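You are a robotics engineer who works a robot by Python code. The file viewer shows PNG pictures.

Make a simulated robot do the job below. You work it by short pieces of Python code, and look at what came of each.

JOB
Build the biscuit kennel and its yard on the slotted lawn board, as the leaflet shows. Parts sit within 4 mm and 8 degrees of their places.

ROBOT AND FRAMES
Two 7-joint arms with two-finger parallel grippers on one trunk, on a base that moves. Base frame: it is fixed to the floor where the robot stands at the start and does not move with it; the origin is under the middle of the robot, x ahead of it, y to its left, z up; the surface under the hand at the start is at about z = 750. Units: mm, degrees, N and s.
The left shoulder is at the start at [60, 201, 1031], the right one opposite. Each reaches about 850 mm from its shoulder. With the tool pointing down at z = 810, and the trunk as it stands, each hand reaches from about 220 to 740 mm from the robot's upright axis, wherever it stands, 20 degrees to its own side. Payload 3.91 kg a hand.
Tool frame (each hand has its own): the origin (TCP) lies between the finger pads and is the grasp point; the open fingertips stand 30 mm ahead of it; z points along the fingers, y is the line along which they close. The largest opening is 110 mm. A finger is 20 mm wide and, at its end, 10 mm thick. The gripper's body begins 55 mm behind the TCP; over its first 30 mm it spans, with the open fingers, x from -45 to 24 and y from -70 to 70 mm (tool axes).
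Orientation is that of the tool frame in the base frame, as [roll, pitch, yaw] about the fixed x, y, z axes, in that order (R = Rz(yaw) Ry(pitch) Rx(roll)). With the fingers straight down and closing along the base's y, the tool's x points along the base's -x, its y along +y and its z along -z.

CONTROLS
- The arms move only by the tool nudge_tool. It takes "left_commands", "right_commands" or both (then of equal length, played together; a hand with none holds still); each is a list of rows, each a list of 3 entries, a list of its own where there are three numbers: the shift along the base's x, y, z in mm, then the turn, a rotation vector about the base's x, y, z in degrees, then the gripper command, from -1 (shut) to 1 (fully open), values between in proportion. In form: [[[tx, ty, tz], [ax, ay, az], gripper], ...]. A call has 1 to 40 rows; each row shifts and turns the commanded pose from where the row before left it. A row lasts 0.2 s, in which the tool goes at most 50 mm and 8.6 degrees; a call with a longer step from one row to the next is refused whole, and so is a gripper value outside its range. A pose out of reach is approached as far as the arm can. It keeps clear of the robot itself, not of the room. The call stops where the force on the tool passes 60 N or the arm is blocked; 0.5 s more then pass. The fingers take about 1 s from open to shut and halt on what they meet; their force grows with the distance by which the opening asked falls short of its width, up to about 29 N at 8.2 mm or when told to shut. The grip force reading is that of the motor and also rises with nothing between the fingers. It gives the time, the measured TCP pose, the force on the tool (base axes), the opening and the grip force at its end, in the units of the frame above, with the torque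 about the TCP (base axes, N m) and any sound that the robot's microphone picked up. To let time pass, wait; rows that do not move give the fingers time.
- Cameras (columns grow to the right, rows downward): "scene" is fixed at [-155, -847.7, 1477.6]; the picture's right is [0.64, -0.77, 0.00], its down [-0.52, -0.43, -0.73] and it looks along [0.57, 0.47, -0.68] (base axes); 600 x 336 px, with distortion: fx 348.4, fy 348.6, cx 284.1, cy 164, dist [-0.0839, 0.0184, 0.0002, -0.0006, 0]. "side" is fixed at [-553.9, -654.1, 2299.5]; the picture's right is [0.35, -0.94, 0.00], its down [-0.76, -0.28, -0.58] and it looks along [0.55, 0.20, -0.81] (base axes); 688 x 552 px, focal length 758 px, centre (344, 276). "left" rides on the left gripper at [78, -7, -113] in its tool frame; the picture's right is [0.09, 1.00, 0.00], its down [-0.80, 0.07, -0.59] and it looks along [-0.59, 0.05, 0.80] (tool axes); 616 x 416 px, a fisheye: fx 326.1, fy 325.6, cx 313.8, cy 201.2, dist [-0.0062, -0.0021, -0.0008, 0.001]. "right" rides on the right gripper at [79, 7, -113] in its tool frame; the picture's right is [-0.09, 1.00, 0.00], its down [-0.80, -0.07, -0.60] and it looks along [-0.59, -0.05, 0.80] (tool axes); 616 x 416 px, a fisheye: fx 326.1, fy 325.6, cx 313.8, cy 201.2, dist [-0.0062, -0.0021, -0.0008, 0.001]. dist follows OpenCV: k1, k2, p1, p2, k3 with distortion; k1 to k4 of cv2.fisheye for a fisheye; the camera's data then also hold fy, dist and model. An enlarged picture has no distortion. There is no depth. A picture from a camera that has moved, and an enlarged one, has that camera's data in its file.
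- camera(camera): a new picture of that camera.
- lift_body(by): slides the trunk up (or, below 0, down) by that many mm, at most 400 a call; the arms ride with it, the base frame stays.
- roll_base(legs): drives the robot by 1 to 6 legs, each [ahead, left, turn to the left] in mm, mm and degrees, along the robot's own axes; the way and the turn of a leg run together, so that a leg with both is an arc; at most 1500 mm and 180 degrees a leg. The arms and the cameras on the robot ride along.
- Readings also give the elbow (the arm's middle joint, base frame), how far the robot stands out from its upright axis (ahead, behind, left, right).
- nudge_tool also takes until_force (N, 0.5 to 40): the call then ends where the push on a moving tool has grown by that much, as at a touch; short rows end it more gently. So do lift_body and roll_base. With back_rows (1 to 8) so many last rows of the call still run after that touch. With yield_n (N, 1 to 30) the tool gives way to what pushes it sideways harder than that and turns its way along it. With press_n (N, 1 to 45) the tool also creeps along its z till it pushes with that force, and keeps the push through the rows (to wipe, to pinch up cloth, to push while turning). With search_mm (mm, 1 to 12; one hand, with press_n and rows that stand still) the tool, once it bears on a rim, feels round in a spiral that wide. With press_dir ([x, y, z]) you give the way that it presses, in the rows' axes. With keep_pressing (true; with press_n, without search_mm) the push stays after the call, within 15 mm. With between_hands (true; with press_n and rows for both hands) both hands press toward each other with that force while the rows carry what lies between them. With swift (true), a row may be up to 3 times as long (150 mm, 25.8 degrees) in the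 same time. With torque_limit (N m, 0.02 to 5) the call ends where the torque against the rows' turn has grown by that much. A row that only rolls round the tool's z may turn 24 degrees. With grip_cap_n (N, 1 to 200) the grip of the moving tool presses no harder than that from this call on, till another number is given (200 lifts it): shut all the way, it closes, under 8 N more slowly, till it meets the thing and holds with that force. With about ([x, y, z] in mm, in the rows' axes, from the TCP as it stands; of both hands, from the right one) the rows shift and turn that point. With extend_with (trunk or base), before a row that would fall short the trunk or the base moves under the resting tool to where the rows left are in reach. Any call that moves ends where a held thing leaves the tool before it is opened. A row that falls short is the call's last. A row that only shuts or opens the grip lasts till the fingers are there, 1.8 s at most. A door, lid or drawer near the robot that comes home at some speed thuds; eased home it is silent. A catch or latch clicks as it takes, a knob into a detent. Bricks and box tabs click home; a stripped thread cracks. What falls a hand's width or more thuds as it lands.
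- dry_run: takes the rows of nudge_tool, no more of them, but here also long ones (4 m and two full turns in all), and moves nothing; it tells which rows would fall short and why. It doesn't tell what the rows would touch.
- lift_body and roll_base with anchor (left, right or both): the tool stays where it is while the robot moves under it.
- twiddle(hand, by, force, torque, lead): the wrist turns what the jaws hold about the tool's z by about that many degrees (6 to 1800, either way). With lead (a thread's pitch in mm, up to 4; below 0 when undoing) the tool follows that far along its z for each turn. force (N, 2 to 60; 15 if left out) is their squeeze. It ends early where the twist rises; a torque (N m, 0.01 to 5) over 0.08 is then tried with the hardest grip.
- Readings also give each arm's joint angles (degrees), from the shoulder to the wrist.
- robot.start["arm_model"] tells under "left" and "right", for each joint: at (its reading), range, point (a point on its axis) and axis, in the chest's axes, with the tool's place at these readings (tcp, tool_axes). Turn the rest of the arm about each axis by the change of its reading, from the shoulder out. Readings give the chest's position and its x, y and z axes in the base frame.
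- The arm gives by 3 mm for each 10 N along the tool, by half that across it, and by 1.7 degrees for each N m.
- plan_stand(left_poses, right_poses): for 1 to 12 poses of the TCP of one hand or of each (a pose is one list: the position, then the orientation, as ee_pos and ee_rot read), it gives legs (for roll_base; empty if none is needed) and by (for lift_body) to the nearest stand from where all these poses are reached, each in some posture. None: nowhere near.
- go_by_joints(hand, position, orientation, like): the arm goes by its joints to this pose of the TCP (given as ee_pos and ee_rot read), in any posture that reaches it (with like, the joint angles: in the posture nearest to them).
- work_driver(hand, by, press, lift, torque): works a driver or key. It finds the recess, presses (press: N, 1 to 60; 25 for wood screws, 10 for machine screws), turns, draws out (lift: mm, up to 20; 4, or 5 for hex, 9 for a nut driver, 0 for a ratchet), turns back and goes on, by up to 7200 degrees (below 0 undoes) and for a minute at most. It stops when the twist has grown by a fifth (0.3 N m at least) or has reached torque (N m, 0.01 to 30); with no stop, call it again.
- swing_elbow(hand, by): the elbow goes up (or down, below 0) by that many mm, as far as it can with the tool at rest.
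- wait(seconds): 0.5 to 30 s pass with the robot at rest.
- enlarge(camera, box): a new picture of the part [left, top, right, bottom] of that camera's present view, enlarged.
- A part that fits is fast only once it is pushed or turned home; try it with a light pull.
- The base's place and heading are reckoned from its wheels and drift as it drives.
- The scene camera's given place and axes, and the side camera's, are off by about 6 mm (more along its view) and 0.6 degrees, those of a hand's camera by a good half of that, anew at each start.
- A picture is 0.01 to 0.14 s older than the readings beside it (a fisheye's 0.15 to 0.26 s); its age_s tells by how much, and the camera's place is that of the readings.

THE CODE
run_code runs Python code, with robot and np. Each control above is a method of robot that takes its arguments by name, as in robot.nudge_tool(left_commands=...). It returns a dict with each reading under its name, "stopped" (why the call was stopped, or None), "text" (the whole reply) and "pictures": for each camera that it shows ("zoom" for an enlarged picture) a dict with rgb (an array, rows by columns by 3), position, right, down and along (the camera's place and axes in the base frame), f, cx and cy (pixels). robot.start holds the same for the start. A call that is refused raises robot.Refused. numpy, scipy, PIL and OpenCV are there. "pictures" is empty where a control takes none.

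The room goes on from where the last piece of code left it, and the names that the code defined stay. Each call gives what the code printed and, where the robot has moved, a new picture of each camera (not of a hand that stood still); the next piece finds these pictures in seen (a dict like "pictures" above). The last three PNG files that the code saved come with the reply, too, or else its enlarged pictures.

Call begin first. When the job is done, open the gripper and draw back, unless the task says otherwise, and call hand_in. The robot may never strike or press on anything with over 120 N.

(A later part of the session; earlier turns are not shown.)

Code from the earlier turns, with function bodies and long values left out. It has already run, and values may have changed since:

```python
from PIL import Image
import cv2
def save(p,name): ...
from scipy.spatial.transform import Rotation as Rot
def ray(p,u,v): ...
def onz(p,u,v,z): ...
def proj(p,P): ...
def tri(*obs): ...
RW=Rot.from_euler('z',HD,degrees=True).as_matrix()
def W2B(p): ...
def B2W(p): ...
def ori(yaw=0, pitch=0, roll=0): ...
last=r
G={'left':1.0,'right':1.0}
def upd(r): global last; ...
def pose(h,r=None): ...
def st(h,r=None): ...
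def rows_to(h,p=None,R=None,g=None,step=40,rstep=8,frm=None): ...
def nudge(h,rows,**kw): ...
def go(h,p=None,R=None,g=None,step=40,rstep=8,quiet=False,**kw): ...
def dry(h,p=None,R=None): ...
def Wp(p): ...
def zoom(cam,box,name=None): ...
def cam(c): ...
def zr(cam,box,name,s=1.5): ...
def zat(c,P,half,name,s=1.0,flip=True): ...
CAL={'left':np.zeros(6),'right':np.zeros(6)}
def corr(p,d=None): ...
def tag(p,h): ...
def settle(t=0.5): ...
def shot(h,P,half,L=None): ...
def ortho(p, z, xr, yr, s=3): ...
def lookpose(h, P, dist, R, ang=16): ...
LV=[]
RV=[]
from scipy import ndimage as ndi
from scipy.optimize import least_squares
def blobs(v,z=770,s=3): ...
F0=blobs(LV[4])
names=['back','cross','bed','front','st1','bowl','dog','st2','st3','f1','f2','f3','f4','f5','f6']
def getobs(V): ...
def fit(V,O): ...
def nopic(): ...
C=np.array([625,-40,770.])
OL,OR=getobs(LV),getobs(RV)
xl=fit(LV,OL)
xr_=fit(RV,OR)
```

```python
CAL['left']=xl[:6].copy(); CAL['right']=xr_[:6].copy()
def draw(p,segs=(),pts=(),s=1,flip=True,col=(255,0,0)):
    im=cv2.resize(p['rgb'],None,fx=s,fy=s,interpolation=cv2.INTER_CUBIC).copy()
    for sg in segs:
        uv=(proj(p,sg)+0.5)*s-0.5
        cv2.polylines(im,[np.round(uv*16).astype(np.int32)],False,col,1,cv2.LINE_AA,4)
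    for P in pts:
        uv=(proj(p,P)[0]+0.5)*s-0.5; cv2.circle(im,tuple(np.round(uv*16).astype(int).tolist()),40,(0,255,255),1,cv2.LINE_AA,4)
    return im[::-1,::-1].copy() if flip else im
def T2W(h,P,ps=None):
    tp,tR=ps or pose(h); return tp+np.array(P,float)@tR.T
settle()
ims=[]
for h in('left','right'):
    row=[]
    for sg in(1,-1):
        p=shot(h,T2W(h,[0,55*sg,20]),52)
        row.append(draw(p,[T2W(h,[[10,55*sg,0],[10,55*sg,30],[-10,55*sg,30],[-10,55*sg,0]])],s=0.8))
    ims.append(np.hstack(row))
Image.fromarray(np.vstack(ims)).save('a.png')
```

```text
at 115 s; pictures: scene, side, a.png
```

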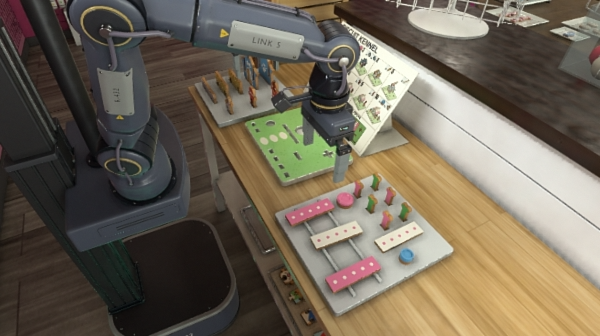

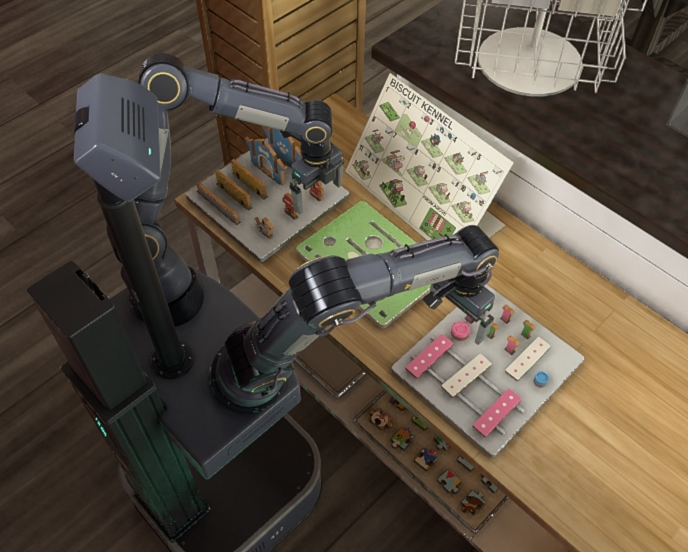

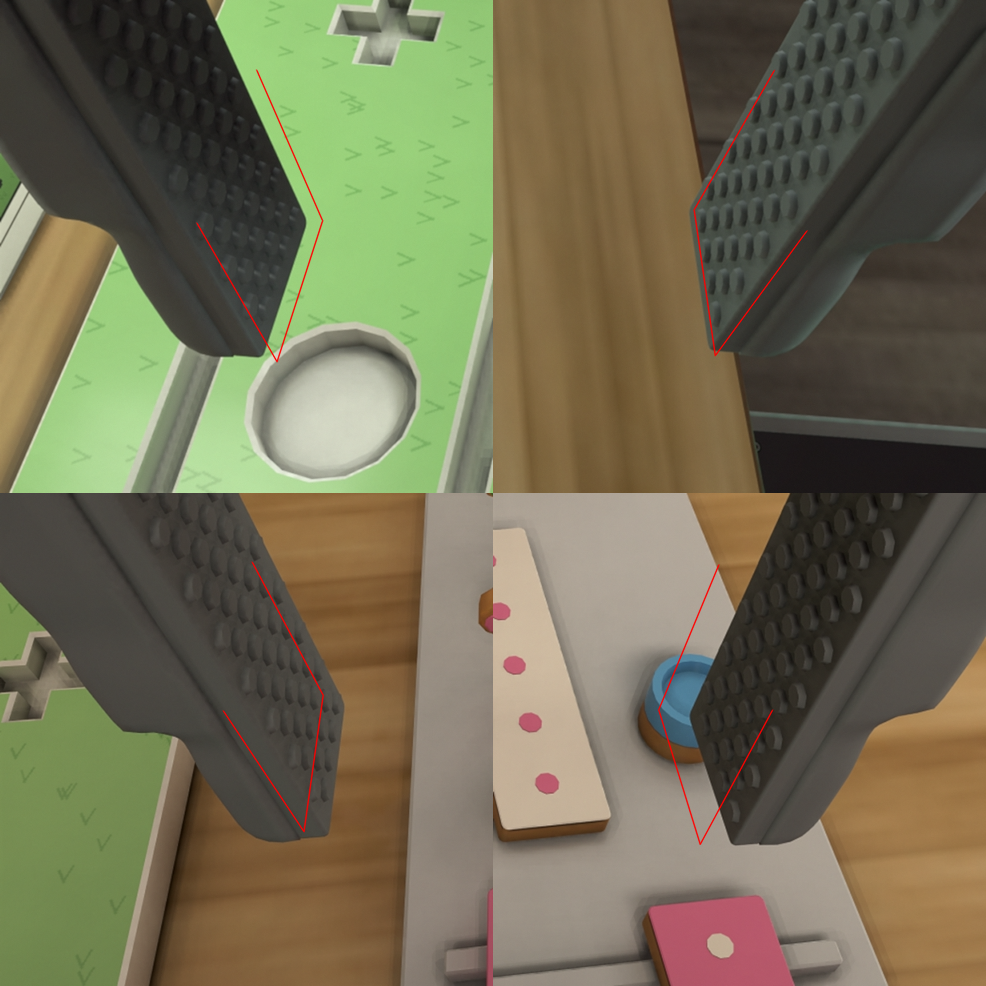

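```python
FO=[]
pk={('left',1):[(307,221),(264,356)],('left',-1):[(197,210),(219,350)],('right',1):[(344,215),(328,343)],('right',-1):[(198,223),(240,352)]}
for h in('left','right'):
    for sg in(1,-1):
        p=shot(h,T2W(h,[0,55*sg,20]),52)
        for (u,v),sx in zip(pk[h,sg],(-1,1)):
            FO.append((h,p,sx,sg,(492.8-u)/0.8-0.5,(492.8-v)/0.8-0.5))
def fit2(wf=6):
    def res(x):
        D={'left':x[:6],'right':x[6:12]}; z=x[12]; off=x[13:16]; fs=x[16:19]; P=x[19:].reshape(-1,2)
        out=[]
        for h,V,O,o in(('left',LV,OL,np.zeros(3)),('right',RV,OR,off)):
            Vc=[corr(v,D[h]) for v in V]
            out+=[onz(Vc[k],u,w,z+o[2])[:2]-P[j]-o[:2] for k,j,u,w in O]
        out=np.ravel(out)*0.3
        f=[]
        for h,p,sx,sg,u,v in FO:
            q=corr(p,D[h]); f.append((proj(q,T2W(h,[sx*(9.6+fs[0]),sg*(55+fs[1]),30+fs[2]],p['tool']))[0]-[u,v])/12*wf)
        return np.concatenate([out,np.ravel(f),x[:3]/3*.7,x[6:9]/3*.7,x[3:6]/.35*.7,x[9:12]/.35*.7,fs*1.5,off*0.3])
    x0=np.r_[CAL['left'],CAL['right'],771,0,0,0,0,0,0,xl[7:]]
    s=least_squares(res,x0,loss='soft_l1',f_scale=1)
    n=2*(len(OL)+len(OR)); r=s.fun[:n]/0.3
    print('rms',r[:2*len(OL)].std(),r[2*len(OL):].std(),'finger',s.fun[n:n+16]/wf)
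    print(np.round(s.x[:19],2).tolist())
    return s.x
x2=fit2(4)
for n,a in zip(names,x2[19:].reshape(-1,2)): print(n,a)
nopic()
```

```text
rms 0.7636918695254127 0.9403369554971495 finger [-0.1 -0.1  0.  -0.  -0.2  0.   0.   0.1  0.1  0.6  0.1  0.2  0.2 -0.2  0.1 -0.2]
[-0.11, 0.29, 0.69, -0.18, -0.35, -0.04, 2.52, 6.95, -5.75, 0.95, -0.19, 0.21, 770.93, -0.63, -0.86, -0.01, -0.09, 0.38, -0.09]
back [721.7 -17.1]
cross [ 698.6 -156.8]
bed [679.6 -16.4]
front [637.6 -16.2]
st1 [610.7 -15.8]
bowl [600.1  64. ]
dog [ 608.7 -126. ]
st2 [577.  -15.5]
st3 [543.7 -15.3]
f1 [545.2  84.4]
f2 [545.1  46.5]
f3 [544.2 -71.4]
f4 [ 543.8 -109.5]
f5 [ 543.5 -147.6]
f6 [ 543.2 -185.8]
at 115 s; pictures: n.png
```

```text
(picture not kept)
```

```python
CAL['left']=x2[:6].copy()
MAP={n:a for n,a in zip(names,x2[19:].reshape(-1,2))}; ZL=771.0
TV=[]
for P,yaw,pitch,dist in [([690,365,820],0,25,330),([690,365,820],0,-10,330),([540,365,800],0,-14,300),([600,290,800],-90,0,340),([640,220,800],0,20,290),([520,220,790],0,0,290)]:
    R=ori(yaw,pitch); p=lookpose('left',P,dist,R); p[2]=max(p[2],945)
    d=robot.dry_run(left_commands=rows_to('left',p,R)[:40])
    if 'every row' not in d['text']: print(yaw,pitch,p,d['text']); continue
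    go('left',p,R,quiet=True); settle(); st('left')
    TV.append(shot('left',P,100))
Image.fromarray(np.vstack([np.hstack([draw(v) for v in TV[i:i+2]]) for i in (0,2,4)])).save('a.png')
```

```text
left p [589.2 366.8 998.3] yaw 0.0 pitch 24.6 roll 0.0 F [ 1.  -0.4 -0.3] T [ 4. -3.  0.] open 110.0 gf 0.1 stop None
left p [ 713.7  364.1 1022.8] yaw -0.1 pitch -9.8 roll -0.1 F [ 0.1  0.7 -0.1] T [-4.  0.  4.] open 110.0 gf 0.1 stop None
left p [575.8 363.8 974.2] yaw 0.1 pitch -14.0 roll 0.1 F [-0.3  0.2  0.1] T [ 4.  2. -1.] open 110.0 gf 0.0 stop None
left p [ 600.   307.3 1010.5] yaw -90.1 pitch 0.2 roll 0.1 F [0.4 0.5 1. ] T [-1.  3.  4.] open 110.0 gf 0.1 stop None
left p [581.9 219.9 956.2] yaw 0.0 pitch 20.0 roll -0.5 F [ 0.9 -0.2 -0.4] T [ 0. -1.  1.] open 110.0 gf 0.0 stop None
left p [519.  220.1 954.8] yaw -0.2 pitch -0.1 roll -0.1 F [-0.  -0.9  0. ] T [1. 0. 4.] open 110.0 gf 0.1 stop None
at 131 s; pictures: scene, left, side, a.png
```

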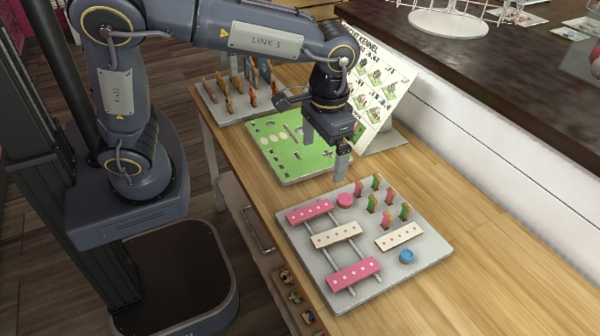

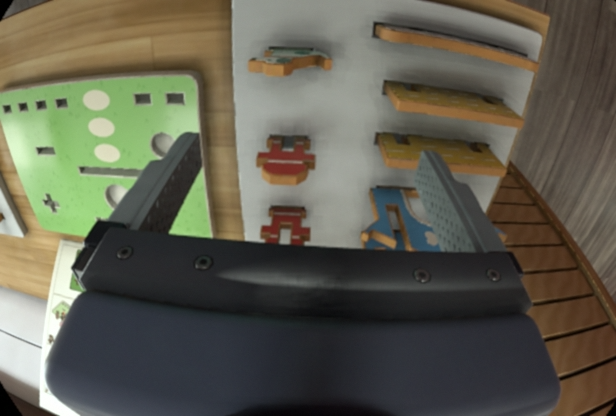

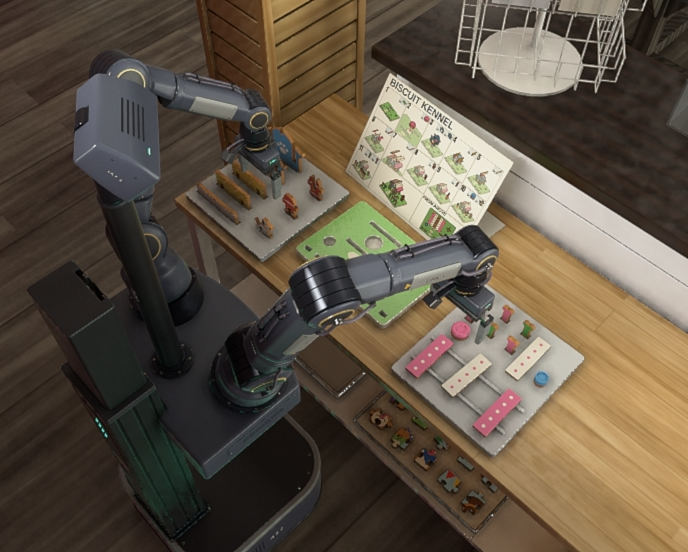

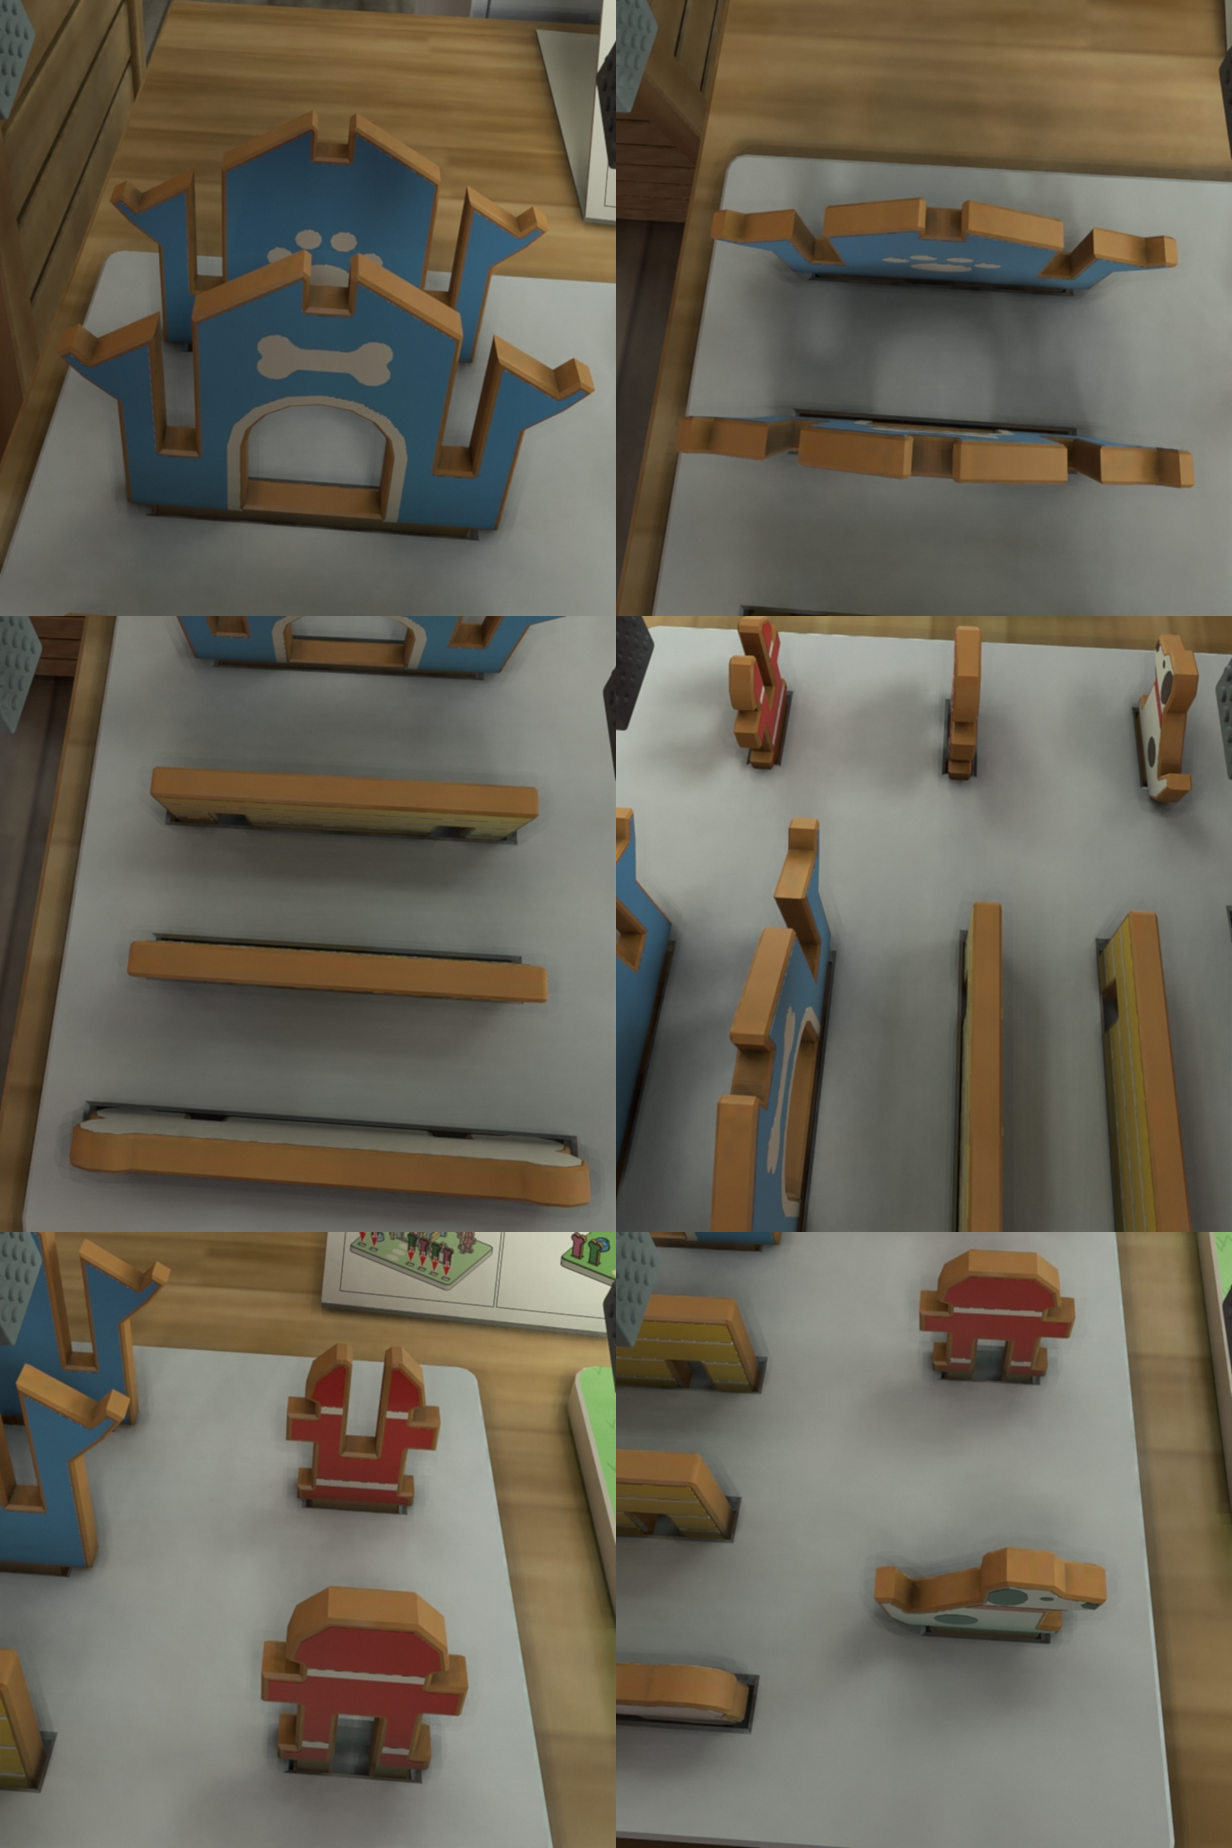

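```python
def U(v,u,w,s=1): return (v,615-((u%(616*s)+.5)/s-.5),615-((w%(616*s)+.5)/s-.5))
print('FG peak L back',tri(U(TV[0],308,252),U(TV[1],911,437),U(TV[3],718,1098)))
print('FG peak R back',tri(U(TV[0],353,256),U(TV[1],960,442),U(TV[3],732,1039)))
print('BG peak L back',tri(U(TV[0],316,112),U(TV[1],924,199)))
print('wall2 R back',tri(U(TV[2],536,789),U(TV[3],976,904)))
print('wall1 R back',tri(U(TV[2],544,968),U(TV[3],1131,912)))
print('tray slot FG R front',tri(U(TV[0],478,540),U(TV[2],484,679),U(TV[4],70,1577)))
print('tray slot HB R front',tri(U(TV[4],421,1782),U(TV[5],1040,1384)))
def grid(im,ar,br,s,step=10):
    # rows: a from ar[1] down; cols: b from br[1] down
    im=im.copy(); ov=im.copy()
    for a in range(int(np.ceil(ar[0]/step))*step,int(ar[1])+1,step):
        y=int(round((ar[1]-a)*s-.5)); cv2.line(ov,(0,y),(im.shape[1],y),(0,255,255),1)
    for b in range(int(np.ceil(br[0]/step))*step,int(br[1])+1,step):
        x=int(round((br[1]-b)*s-.5)); cv2.line(ov,(x,0),(x,im.shape[0]),(0,255,255),1)
    im=cv2.addWeighted(im,.75,ov,.25,0)
    k=step if step*s>=36 else 2*step
    for a in range(int(np.ceil(ar[0]/k))*k,int(ar[1])+1,k): cv2.putText(im,str(a),(0,int((ar[1]-a)*s)+4),0,.38,(255,255,0),1,cv2.LINE_AA)
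    for b in range(int(np.ceil(br[0]/k))*k,int(br[1])+1,k): cv2.putText(im,str(b),(int((br[1]-b)*s)-12,10),0,.38,(255,255,0),1,cv2.LINE_AA)
    return im
def rect(p,fn,ar,br,s=4,g=True,gain=1.0):
    A=ar[1]-(np.arange(int((ar[1]-ar[0])*s))+.5)/s; B=br[1]-(np.arange(int((br[1]-br[0])*s))+.5)/s
    A,B=np.meshgrid(A,B,indexing='ij')
    P=np.stack(np.broadcast_arrays(*fn(A.ravel(),B.ravel())),1)
    uv=proj(p,P).reshape(*A.shape,2).astype(np.float32)
    im=cv2.remap(p['rgb'],uv[...,0],uv[...,1],cv2.INTER_CUBIC)
    im=np.clip(im*gain,0,255).astype(np.uint8)
    return grid(im,ar,br,s) if g else im
def top(p,z,xr,yr,s=4,**k): return rect(p,lambda a,b:(a,b,z),xr,yr,s,**k)
def out(ims,name='a.png',n=None):
    n=n or len(ims); rows=[]
    for i in range(0,len(ims),n):
        r=ims[i:i+n]; H=max(a.shape[0] for a in r)
        rows.append(np.hstack([np.pad(a,((0,H-a.shape[0]+3),(0,3),(0,0))) for a in r]))
    Wd=max(a.shape[1] for a in rows)
    Image.fromarray(np.vstack([np.pad(a,((0,0),(0,Wd-a.shape[1]),(0,0))) for a in rows])).save(name)
```

```text
FG peak L back (array([645.7, 364.4, 881.9]), array([0.5, 0.4, 0.8]))
FG peak R back (array([645.5, 351.1, 881.9]), array([0.4, 0.8, 1.1]))
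BG peak L back (array([710.7, 365.9, 883.1]), array([0.1, 0.1]))
wall2 R back (array([581.3, 292.5, 816.9]), array([0.6, 0.6]))
wall1 R back (array([526.8, 291.6, 819.6]), array([0.4, 0.4]))
tray slot FG R front (array([634.6, 300.6, 766.1]), array([0.4, 0.3, 0.1]))
tray slot HB R front (array([588.2, 179.9, 753.9]), array([0.2, 0.2]))
at 131 s; pictures: none, as the robot has not moved
```

```python
a=rect(TV[0],lambda a,b:(636.8,b,a),(755,895),(270,445),4,gain=1.3)
b=top(TV[1],882,(625,725),(325,395),5,gain=1.3)
c=top(TV[2],818,(450,600),(275,440),4,gain=1.3)
d=top(TV[3],818,(500,660),(280,400),4,gain=1.3)
out([a,b,c,d],n=2)
```

```text
at 131 s; pictures: a.png
```

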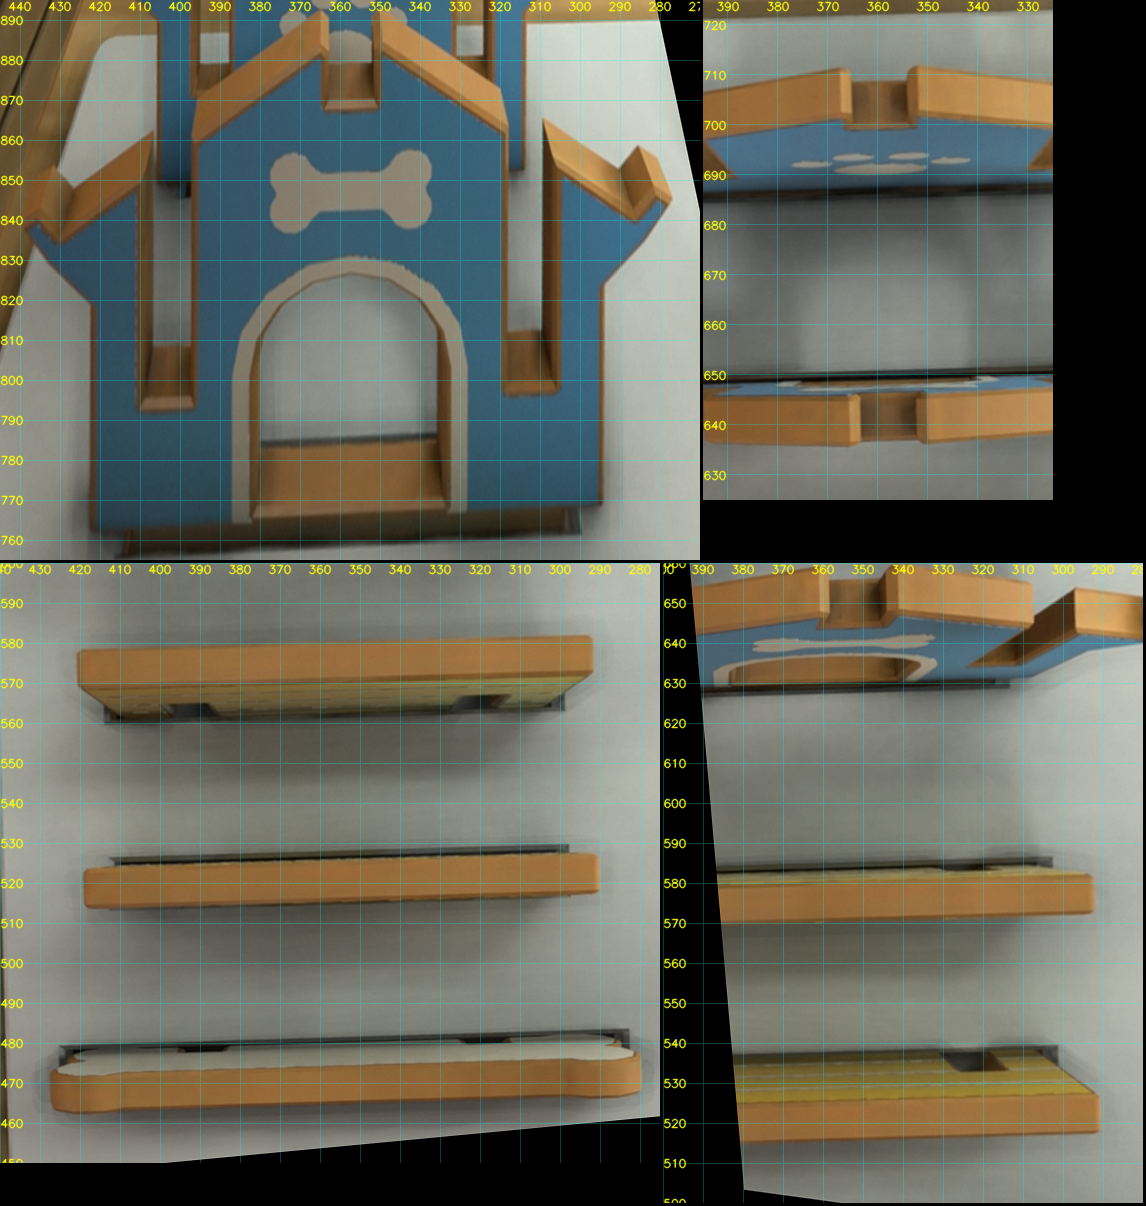

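```python
go('left',[500,300,1020],ori(-45),quiet=True)
CAL['right']=xr_[:6].copy()
QV=[]
for P,yaw,pitch,dist in [([670,-385,780],0,20,300),([670,-385,780],0,-12,300),([670,-385,780],90,0,300),([540,-400,780],0,-10,320),([580,-500,780],0,10,340),([600,-500,780],90,0,340)]:
    R=ori(yaw,pitch); p=lookpose('right',P,dist,R); p[2]=max(p[2],900)
    d=robot.dry_run(right_commands=rows_to('right',p,R)[:40])
    if 'every row' not in d['text']: print(yaw,pitch,p,d['text']); continue
    go('right',p,R,quiet=True); settle(); st('right')
    QV.append(shot('right',P,110))
Image.fromarray(np.vstack([np.hstack([draw(v) for v in QV[i:i+2]]) for i in (0,2,4)])).save('a.png')
```

```text
right p [ 609.8 -387.6  940.5] yaw 0.0 pitch 20.1 roll 0.0 F [0.  0.1 0.5] T [-3.  1.  3.] open 109.9 gf 0.1 stop None
right p [ 698.4 -386.1  954.9] yaw 0.2 pitch -12.2 roll -0.3 F [ 0.1 -0.2 -0.3] T [ 0. -3. -1.] open 109.9 gf 0.0 stop None
right p [ 669.7 -389.7  954.7] yaw 90.1 pitch -0.1 roll 0.3 F [-0.1  0.3 -0.7] T [-1.  0. -4.] open 109.9 gf 0.0 stop None
right p [ 565.6 -399.7  975.1] yaw -0.1 pitch -9.7 roll -0.4 F [ 0.   0.  -0.5] T [-1. -0.  0.] open 109.9 gf 0.0 stop None
right p [ 527.5 -501.3  985.1] yaw -0.2 pitch 9.7 roll -0.1 F [-1.3  0.2  0.5] T [ 2. -0.  1.] open 109.9 gf 0.0 stop None
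right p [ 599.3 -515.6  994. ] yaw 90.4 pitch 0.3 roll 0.1 F [-0.7  0.9 -0.4] T [1. 2. 1.] open 109.9 gf 0.0 stop None
at 148 s; pictures: scene, right, left, side, a.png
```

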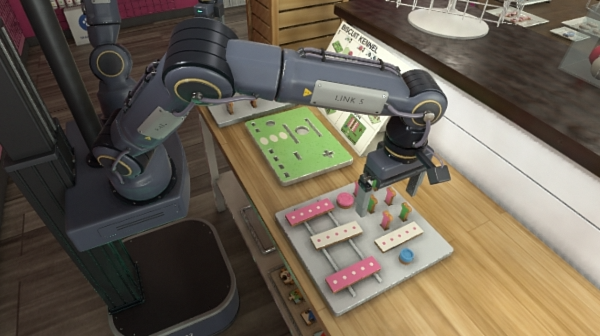

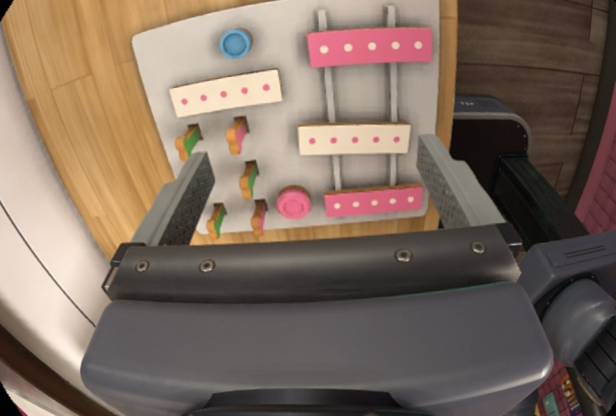

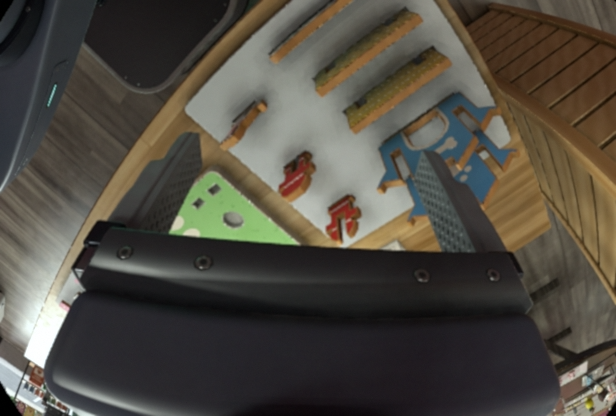

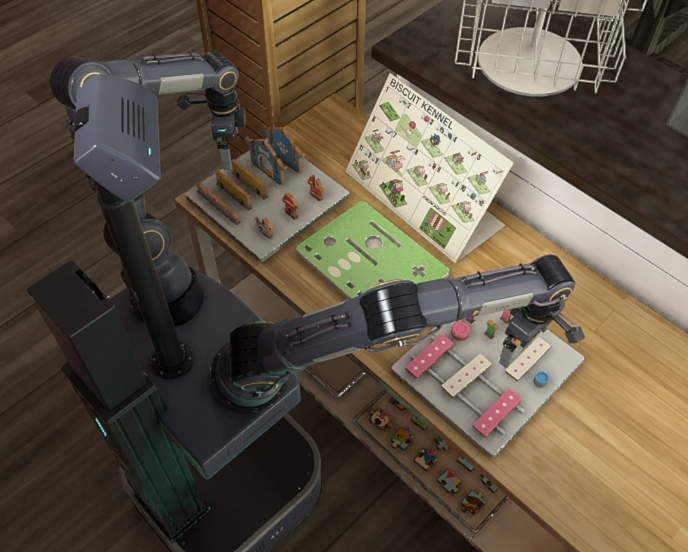

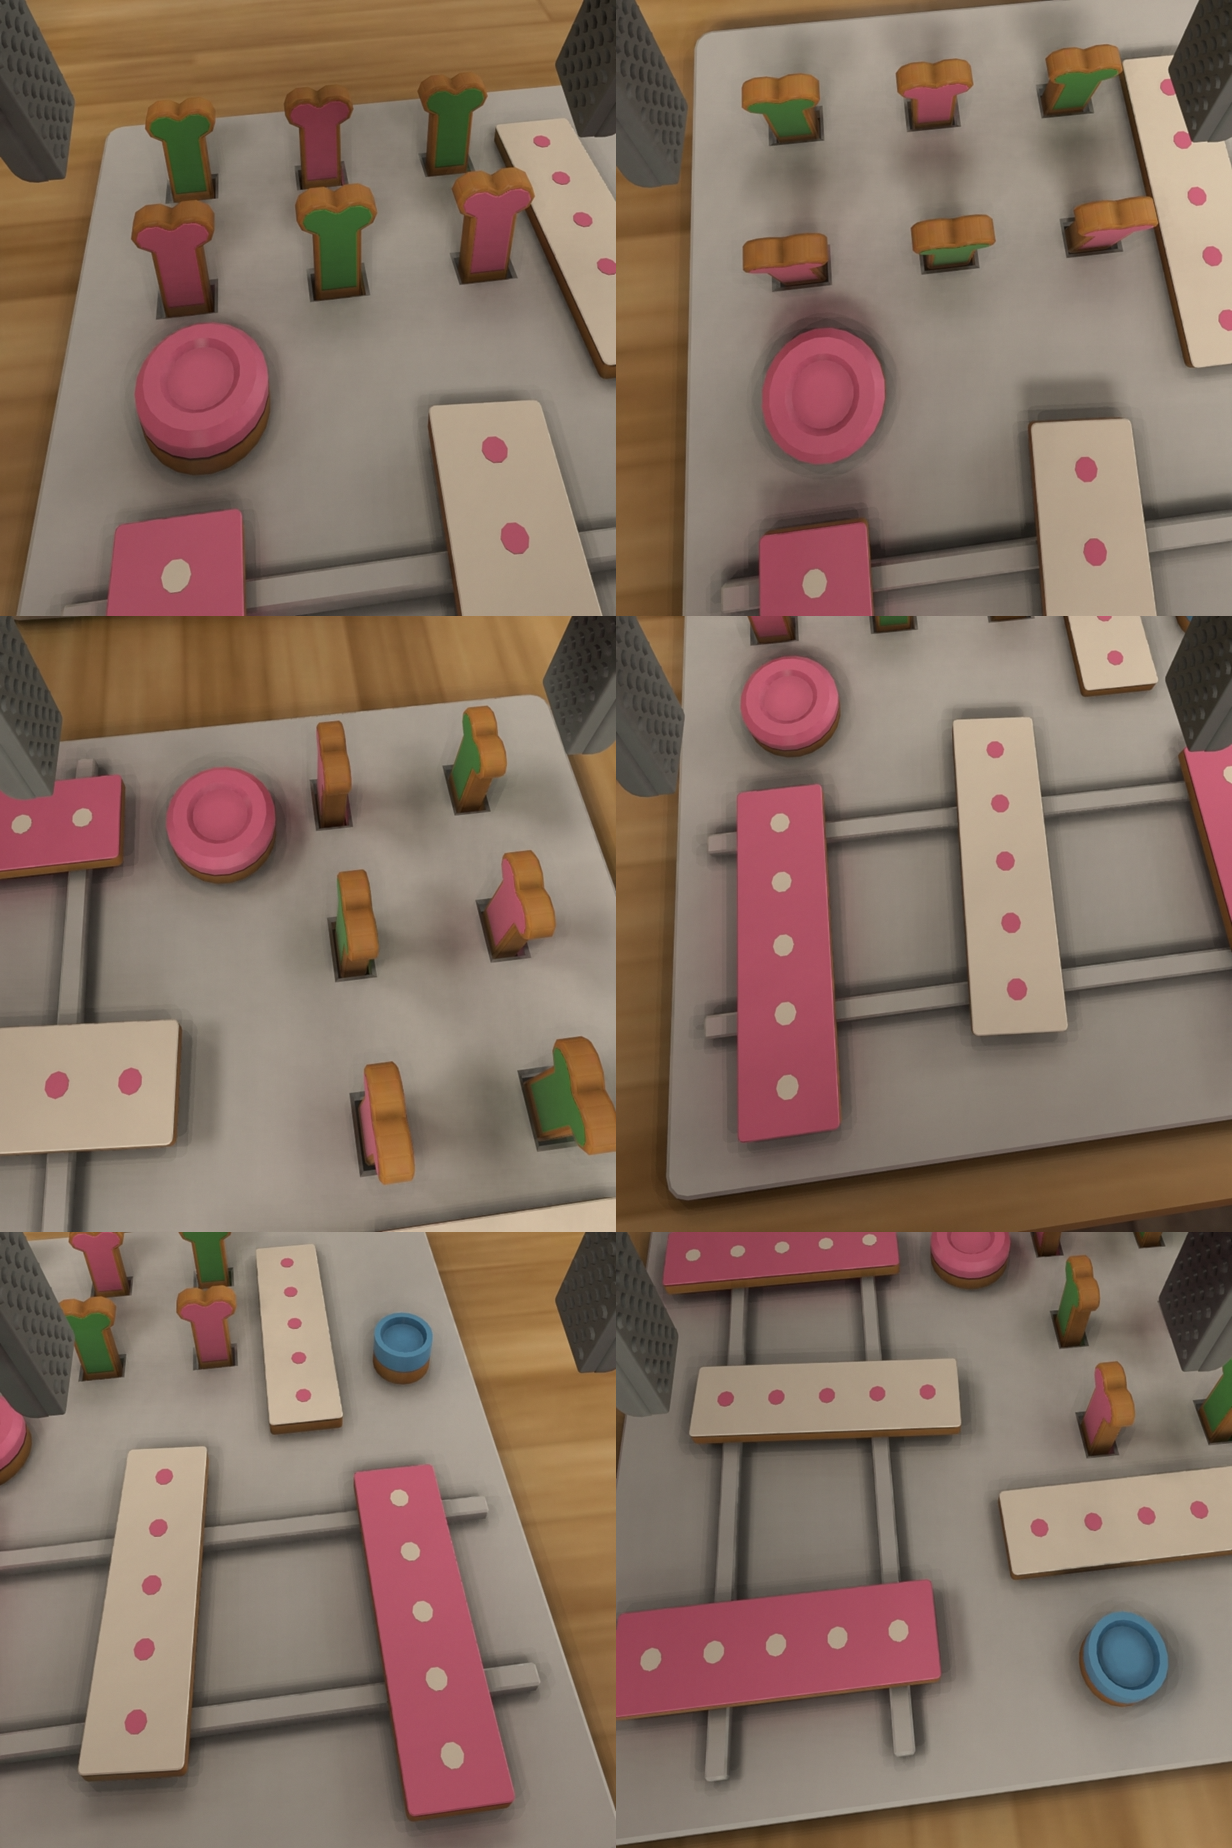

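```python
Q=QV
print('P1 dot1',tri(U(Q[0],176,575),U(Q[1],814,583),U(Q[2],82,817),U(Q[3],780,822),U(Q[5],869,1240)))
print('W1 dot1',tri(U(Q[0],495,449),U(Q[1],1086,469),U(Q[2],130,1081),U(Q[3],995,749),U(Q[4],164,1476),U(Q[5],927,1391)))
print('W1 dot5',tri(U(Q[3],1017,989),U(Q[4],136,1722),U(Q[5],726,1399)))
print('P2 dot1',tri(U(Q[4],399,1498),U(Q[5],898,1630)))
print('W2 dot5',tri(U(Q[3],1115,657),U(Q[4],303,1395),U(Q[5],1039,1528),U(Q[1],1228,320)))
print('W2 dot3',tri(U(Q[0],582,219),U(Q[1],1197,196),U(Q[4],294,1323),U(Q[5],1146,1516)))
print('cushion top',tri(U(Q[0],202,375),U(Q[1],825,393),U(Q[2],219,814),U(Q[3],788,696)))
print('bowl top',tri(U(Q[4],403,1334),U(Q[5],1127,1657)))
print('slot corner',tri(U(Q[0],309,301),U(Q[1],921,274),U(Q[2],328,919)),tri(U(Q[0],369,294),U(Q[1],979,268),U(Q[2],333,979)))
print('bone top',tri(U(Q[0],336,194),U(Q[1],953,231),U(Q[2],358,914)))
a=top(Q[3],783,(440,620),(-470,-300),3.5)
b=top(Q[4],783,(440,620),(-600,-430),3.5)
c=top(Q[1],808,(650,750),(-480,-300),4)
d=top(Q[1],788,(580,660),(-380,-300),5)
out([a,b,c,d],n=2)
```

```text
P1 dot1 (array([ 582.1, -342.2,  785.2]), array([0.9, 0.6, 1.4, 0.6, 0.5]))
W1 dot1 (array([ 606.5, -437. ,  785. ]), array([1. , 0.3, 1.3, 0.3, 0.6, 0.3]))
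W1 dot5 (array([ 510.5, -433.3,  784. ]), array([0.4, 0.5, 0.7]))
P2 dot1 (array([ 586.7, -539.7,  784. ]), array([0.4, 0.4]))
W2 dot5 (array([ 650.6, -502.3,  776.2]), array([0.4, 0.2, 0.1, 0.3]))
W2 dot3 (array([ 698.5, -500.9,  776.7]), array([0.5, 0.3, 0.4, 0. ]))
cushion top (array([ 637.7, -346.8,  788.5]), array([1. , 0.2, 1. , 0.1]))
bowl top (array([ 673.8, -556.3,  789.4]), array([0.4, 0.4]))
slot corner (array([ 678. , -384.5,  767. ]), array([0.7, 0.3, 0.5])) (array([ 677.7, -407.8,  769.2]), array([1.2, 0.4, 1.1]))
bone top (array([ 686.2, -396.9,  815.9]), array([0.6, 1. , 0.4]))
at 148 s; pictures: a.png
```

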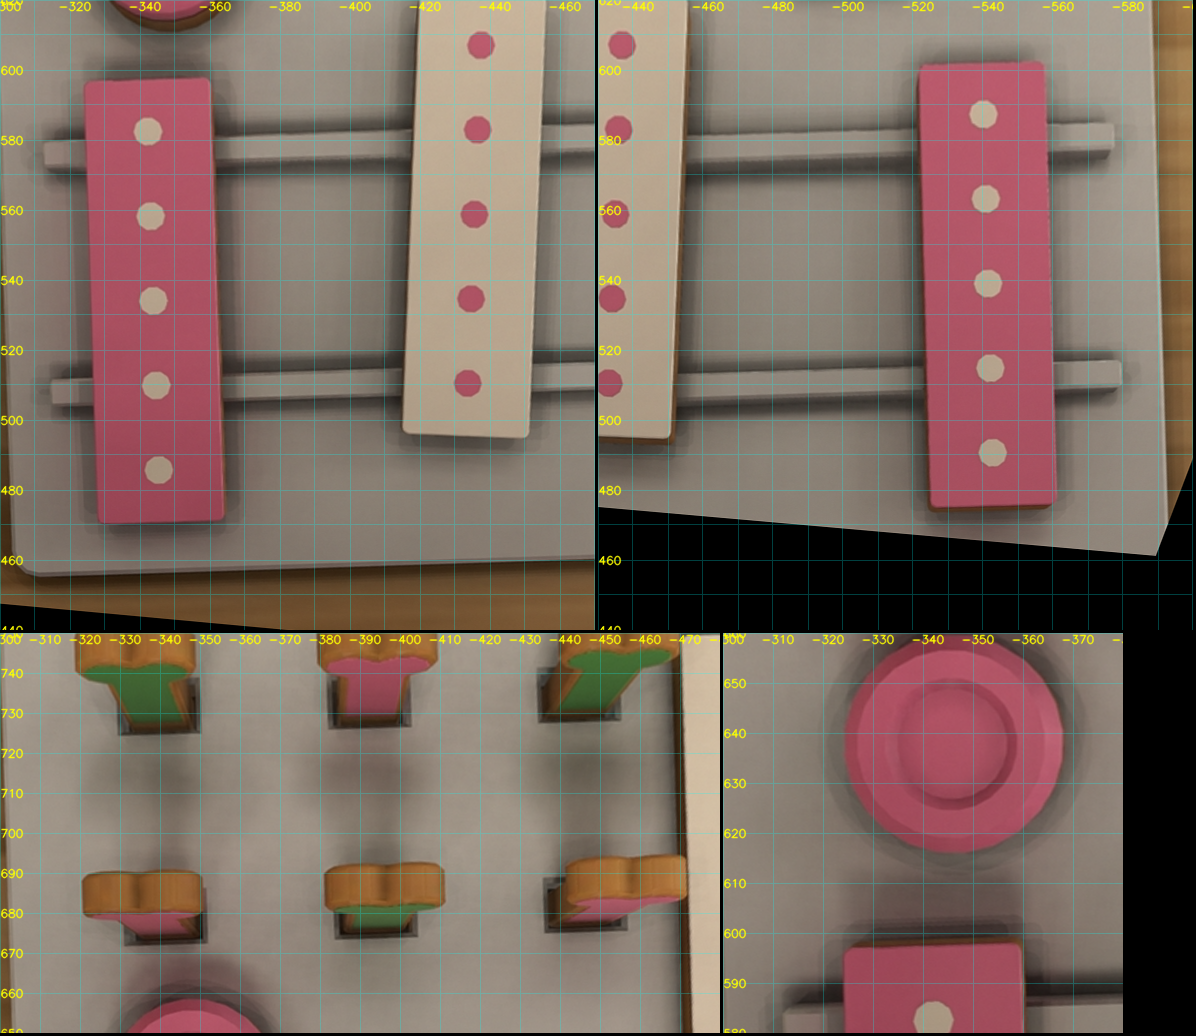

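```python
def fres(x,h):
    f=[]
    for hh,p,sx,sg,u,v in FO:
        if hh!=h: continue
        q=corr(p); P=Rot.from_euler('z',x[3],degrees=True).apply([sx*9.5,sg*55.3,29.9])+x[:3]
        f.append((proj(q,T2W(h,P,p['tool']))[0]-[u,v])/12)
    return np.r_[np.ravel(f),x[:3]*0.05,x[3]*0.1]
for h in('left','right'):
    s=least_squares(fres,np.zeros(4),args=(h,)); print(h,np.round(s.x,2).tolist(),np.round(s.fun[:8],2).tolist())
v=LV[2]; v=corr(v); print(v['position'])
ims=[top(v,771,(645,740),(-50,15),5)]
v=corr(LV[6]); print(v['position'])
ims+=[top(v,771,(645,740),(-50,15),5),top(v,771,(530,625),(30,100),5)]
out(ims)
```

```text
left [0.09, 0.06, -0.16, 0.05] [-0.08, -0.05, 0.08, 0.01, -0.13, -0.0, 0.11, 0.04]
right [1.45, -3.52, -0.3, -0.32] [-0.01, 0.17, -0.01, -0.14, 0.05, -0.03, -0.01, 0.01]
[ 437.6  -26.6 1074.6]
[ 621.3  164.7 1077.1]
at 148 s; pictures: a.png
```

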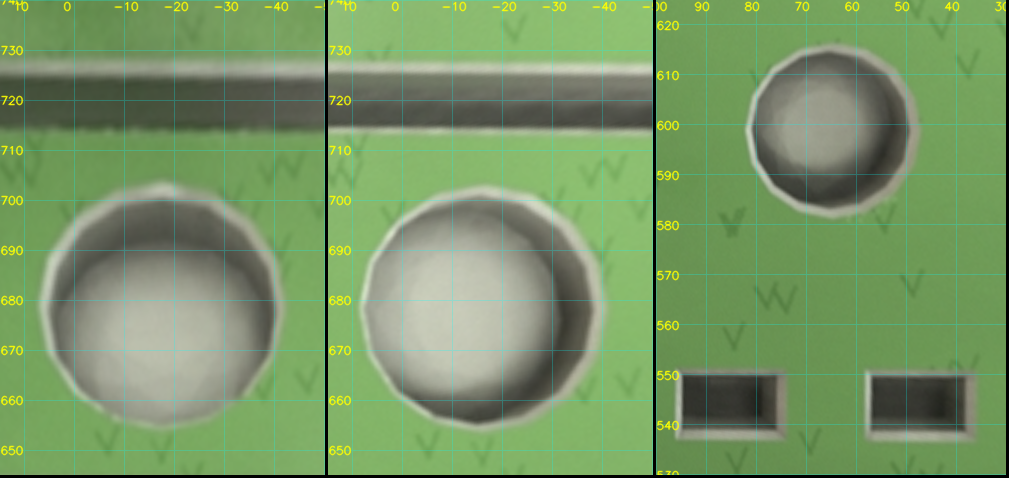

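```python
TOFF={'left':np.zeros(3),'right':np.array([1.45,-3.5,-0.3])}
def rawpose(h,r=None):
    r=r or last
    return B2W(r[h+'_ee_pos']), RW.T@Rot.from_euler('xyz',r[h+'_ee_rot'],degrees=True).as_matrix()
def pose(h,r=None):
    p,R=rawpose(h,r); return p+R@TOFF[h],R
def rows_to(h,p=None,R=None,g=None,step=40,rstep=8,frm=None):
    p0,Rc=frm or pose(h)
    p=p0 if p is None else np.array(p,float); R=Rc if R is None else R
    g=G[h] if g is None else g
    d=W2B((p-R@TOFF[h])-(p0-Rc@TOFF[h])); rv=W2B(Rot.from_matrix(R@Rc.T).as_rotvec(degrees=True))
    n=int(max(1,np.ceil(np.linalg.norm(d)/step),np.ceil(np.linalg.norm(rv)/rstep)))
    return [[(d/n).tolist(),(rv/n).tolist(),float(g)] for i in range(n)]
def gop(mm): return float(np.clip(mm/55-1,-1,1))
def err(h,p,R):
    p0,Rc=pose(h); return np.array(p)-p0, Rot.from_matrix(R@Rc.T).as_rotvec(degrees=True)
def fine(h,p,R,g=None,step=30,tol=0.5,rtol=0.35,n=3,quiet=False):
    r=go(h,p,R,g,step=step,quiet=True)
    if r['stopped']: st(h); return r
    settle()
    for i in range(n):
        e,er=err(h,p,R)
        if np.abs(e).max()<tol and np.abs(er).max()<rtol: break
        if np.linalg.norm(e)>12: print('far off',e); break
        r=nudge(h,[[W2B(e*0.85).tolist(),W2B(er*0.8).tolist(),G[h]]]); settle()
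    if not quiet: st(h)
    return last
def rel(h,d,step=10,rv=(0,0,0),**kw):
    d=np.array(d,float); n=int(max(1,np.ceil(np.linalg.norm(d)/step),np.ceil(np.linalg.norm(rv)/6)))
    return nudge(h,[[W2B(d/n).tolist(),W2B(np.array(rv)/n).tolist(),G[h]]]*n,**kw)
def grip(h,mm,cap=None,n=2):
    g=gop(mm); kw={} if cap is None else {'grip_cap_n':cap}
    r=nudge(h,[[[0,0,0],[0,0,0],g]]*n,**kw); snd(r); return r
def snd(r):
    for l in r['text'].split('\n'):
        if 'sound' in l.lower() or 'heard' in l.lower() or 'micro' in l.lower(): print('>>',l)
def circ(c,r,z): 
    t=np.linspace(0,2*np.pi,40); return np.stack([c[0]+r*np.cos(t),c[1]+r*np.sin(t),np.full(40,z)],1)
go('right',[620,-400,950],ori(0),quiet=True)
fine('right',[637.7,-346.5,850],ori(0),gop(66))
v=shot('right',[637.7,-346.5,788],70)
out([draw(v,[circ((637.7,-346.5),22,786)]),top(v,787,(605,670),(-380,-315),6)])
```

```text
right p [ 637.9 -347.   850.3] yaw -0.1 pitch 0.2 roll -0.2 F [0.9 0.5 0.2] T [-1. -2. -2.] open 66.0 gf 0.0 stop None
at 156 s; pictures: scene, right, side, a.png
```

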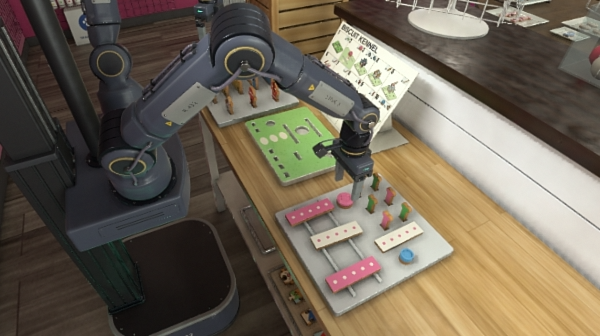

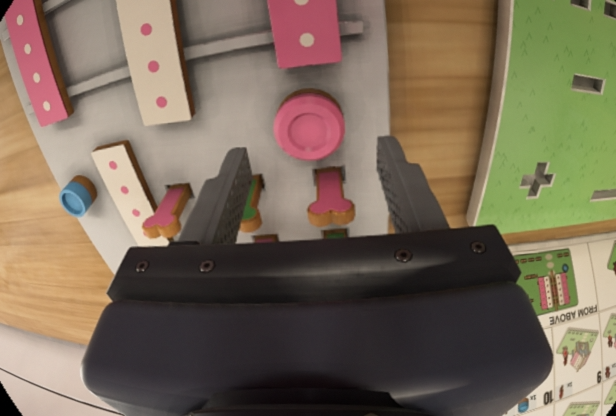

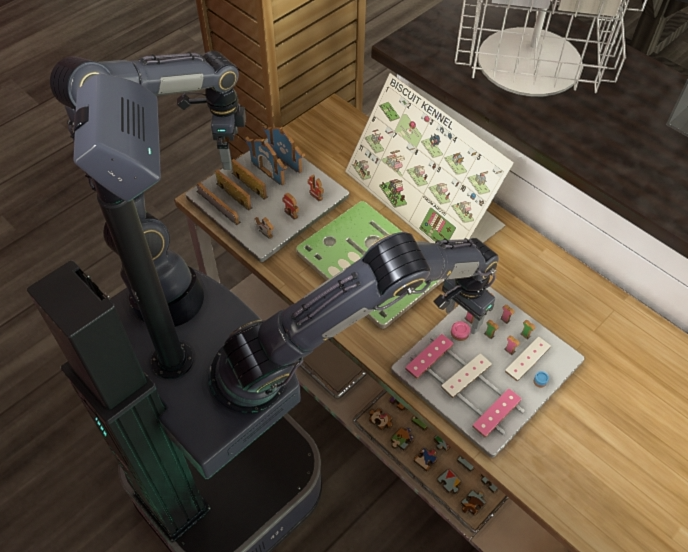

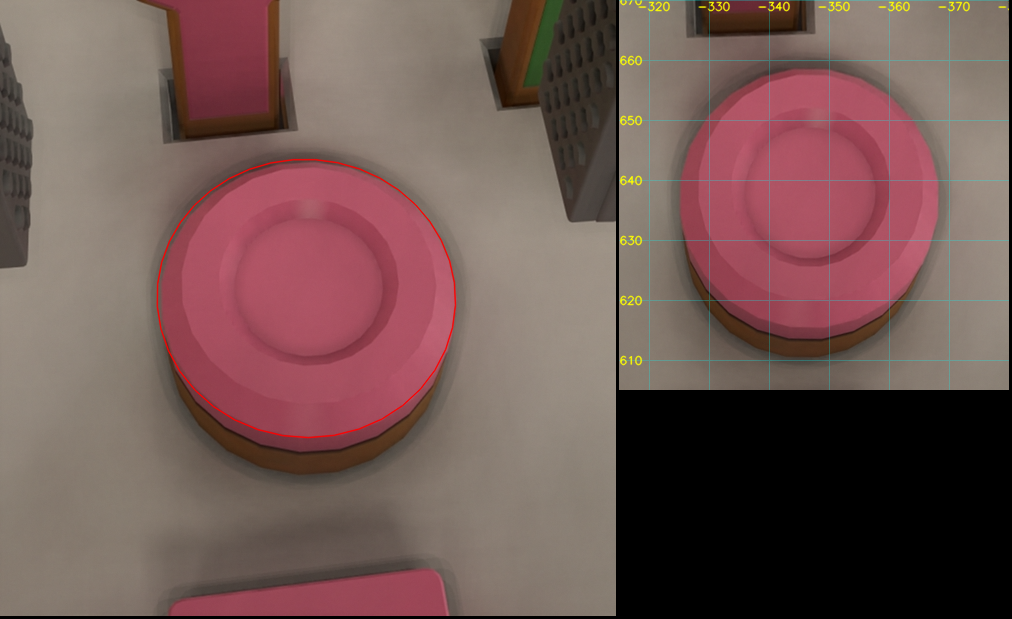

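```python
fine('right',[637.5,-346.6,825],ori(0),quiet=True)
r=rel('right',[0,0,-15.5],step=4,until_force=3); settle(); st('right')
r=grip('right',0,cap=12,n=1); settle(); st('right'); print(r['text'][:200])
gp=pose('right')
rel('right',[0,0,20],step=7); go('right',[637,-346,880],quiet=True); settle(); st('right')
v=shot('right',T2W('right',[0,0,25]),70)
tp=pose('right')[0]
out([draw(v,[circ(tp,22,tp[2]-23.5)])])
```

```text
right p [ 636.1 -347.1  811.8] yaw -0.1 pitch -0.1 roll -0.3 F [0.2 0.2 0.1] T [-1.  3.  1.] open 66.0 gf 0.0 stop None
right p [ 636. -347.  812.] yaw -0.1 pitch 0.1 roll -0.1 F [ 0.3 -0.9  2.3] T [0. 4. 0.] open 42.8 gf 10.1 stop None
t: 164.9
left_ee_pos: [581.1, 52.4, 1021.3]
left_ee_rot: [179.8, 0.1, 109.3]
left_wrist_force: [0.1, 0.0, -0.2]
left_mean force: [-0.15, -0.21, 0.02]
left_torque: [0.0, -0.01, 0.0]
left_opening: 110.0
right p [ 635.2 -346.1  879.5] yaw -0.1 pitch 0.2 roll -0.1 F [-0.   1.  -0.2] T [-0.  1.  4.] open 42.8 gf 10.3 stop None
at 168 s; pictures: scene, right, side, a.png
```

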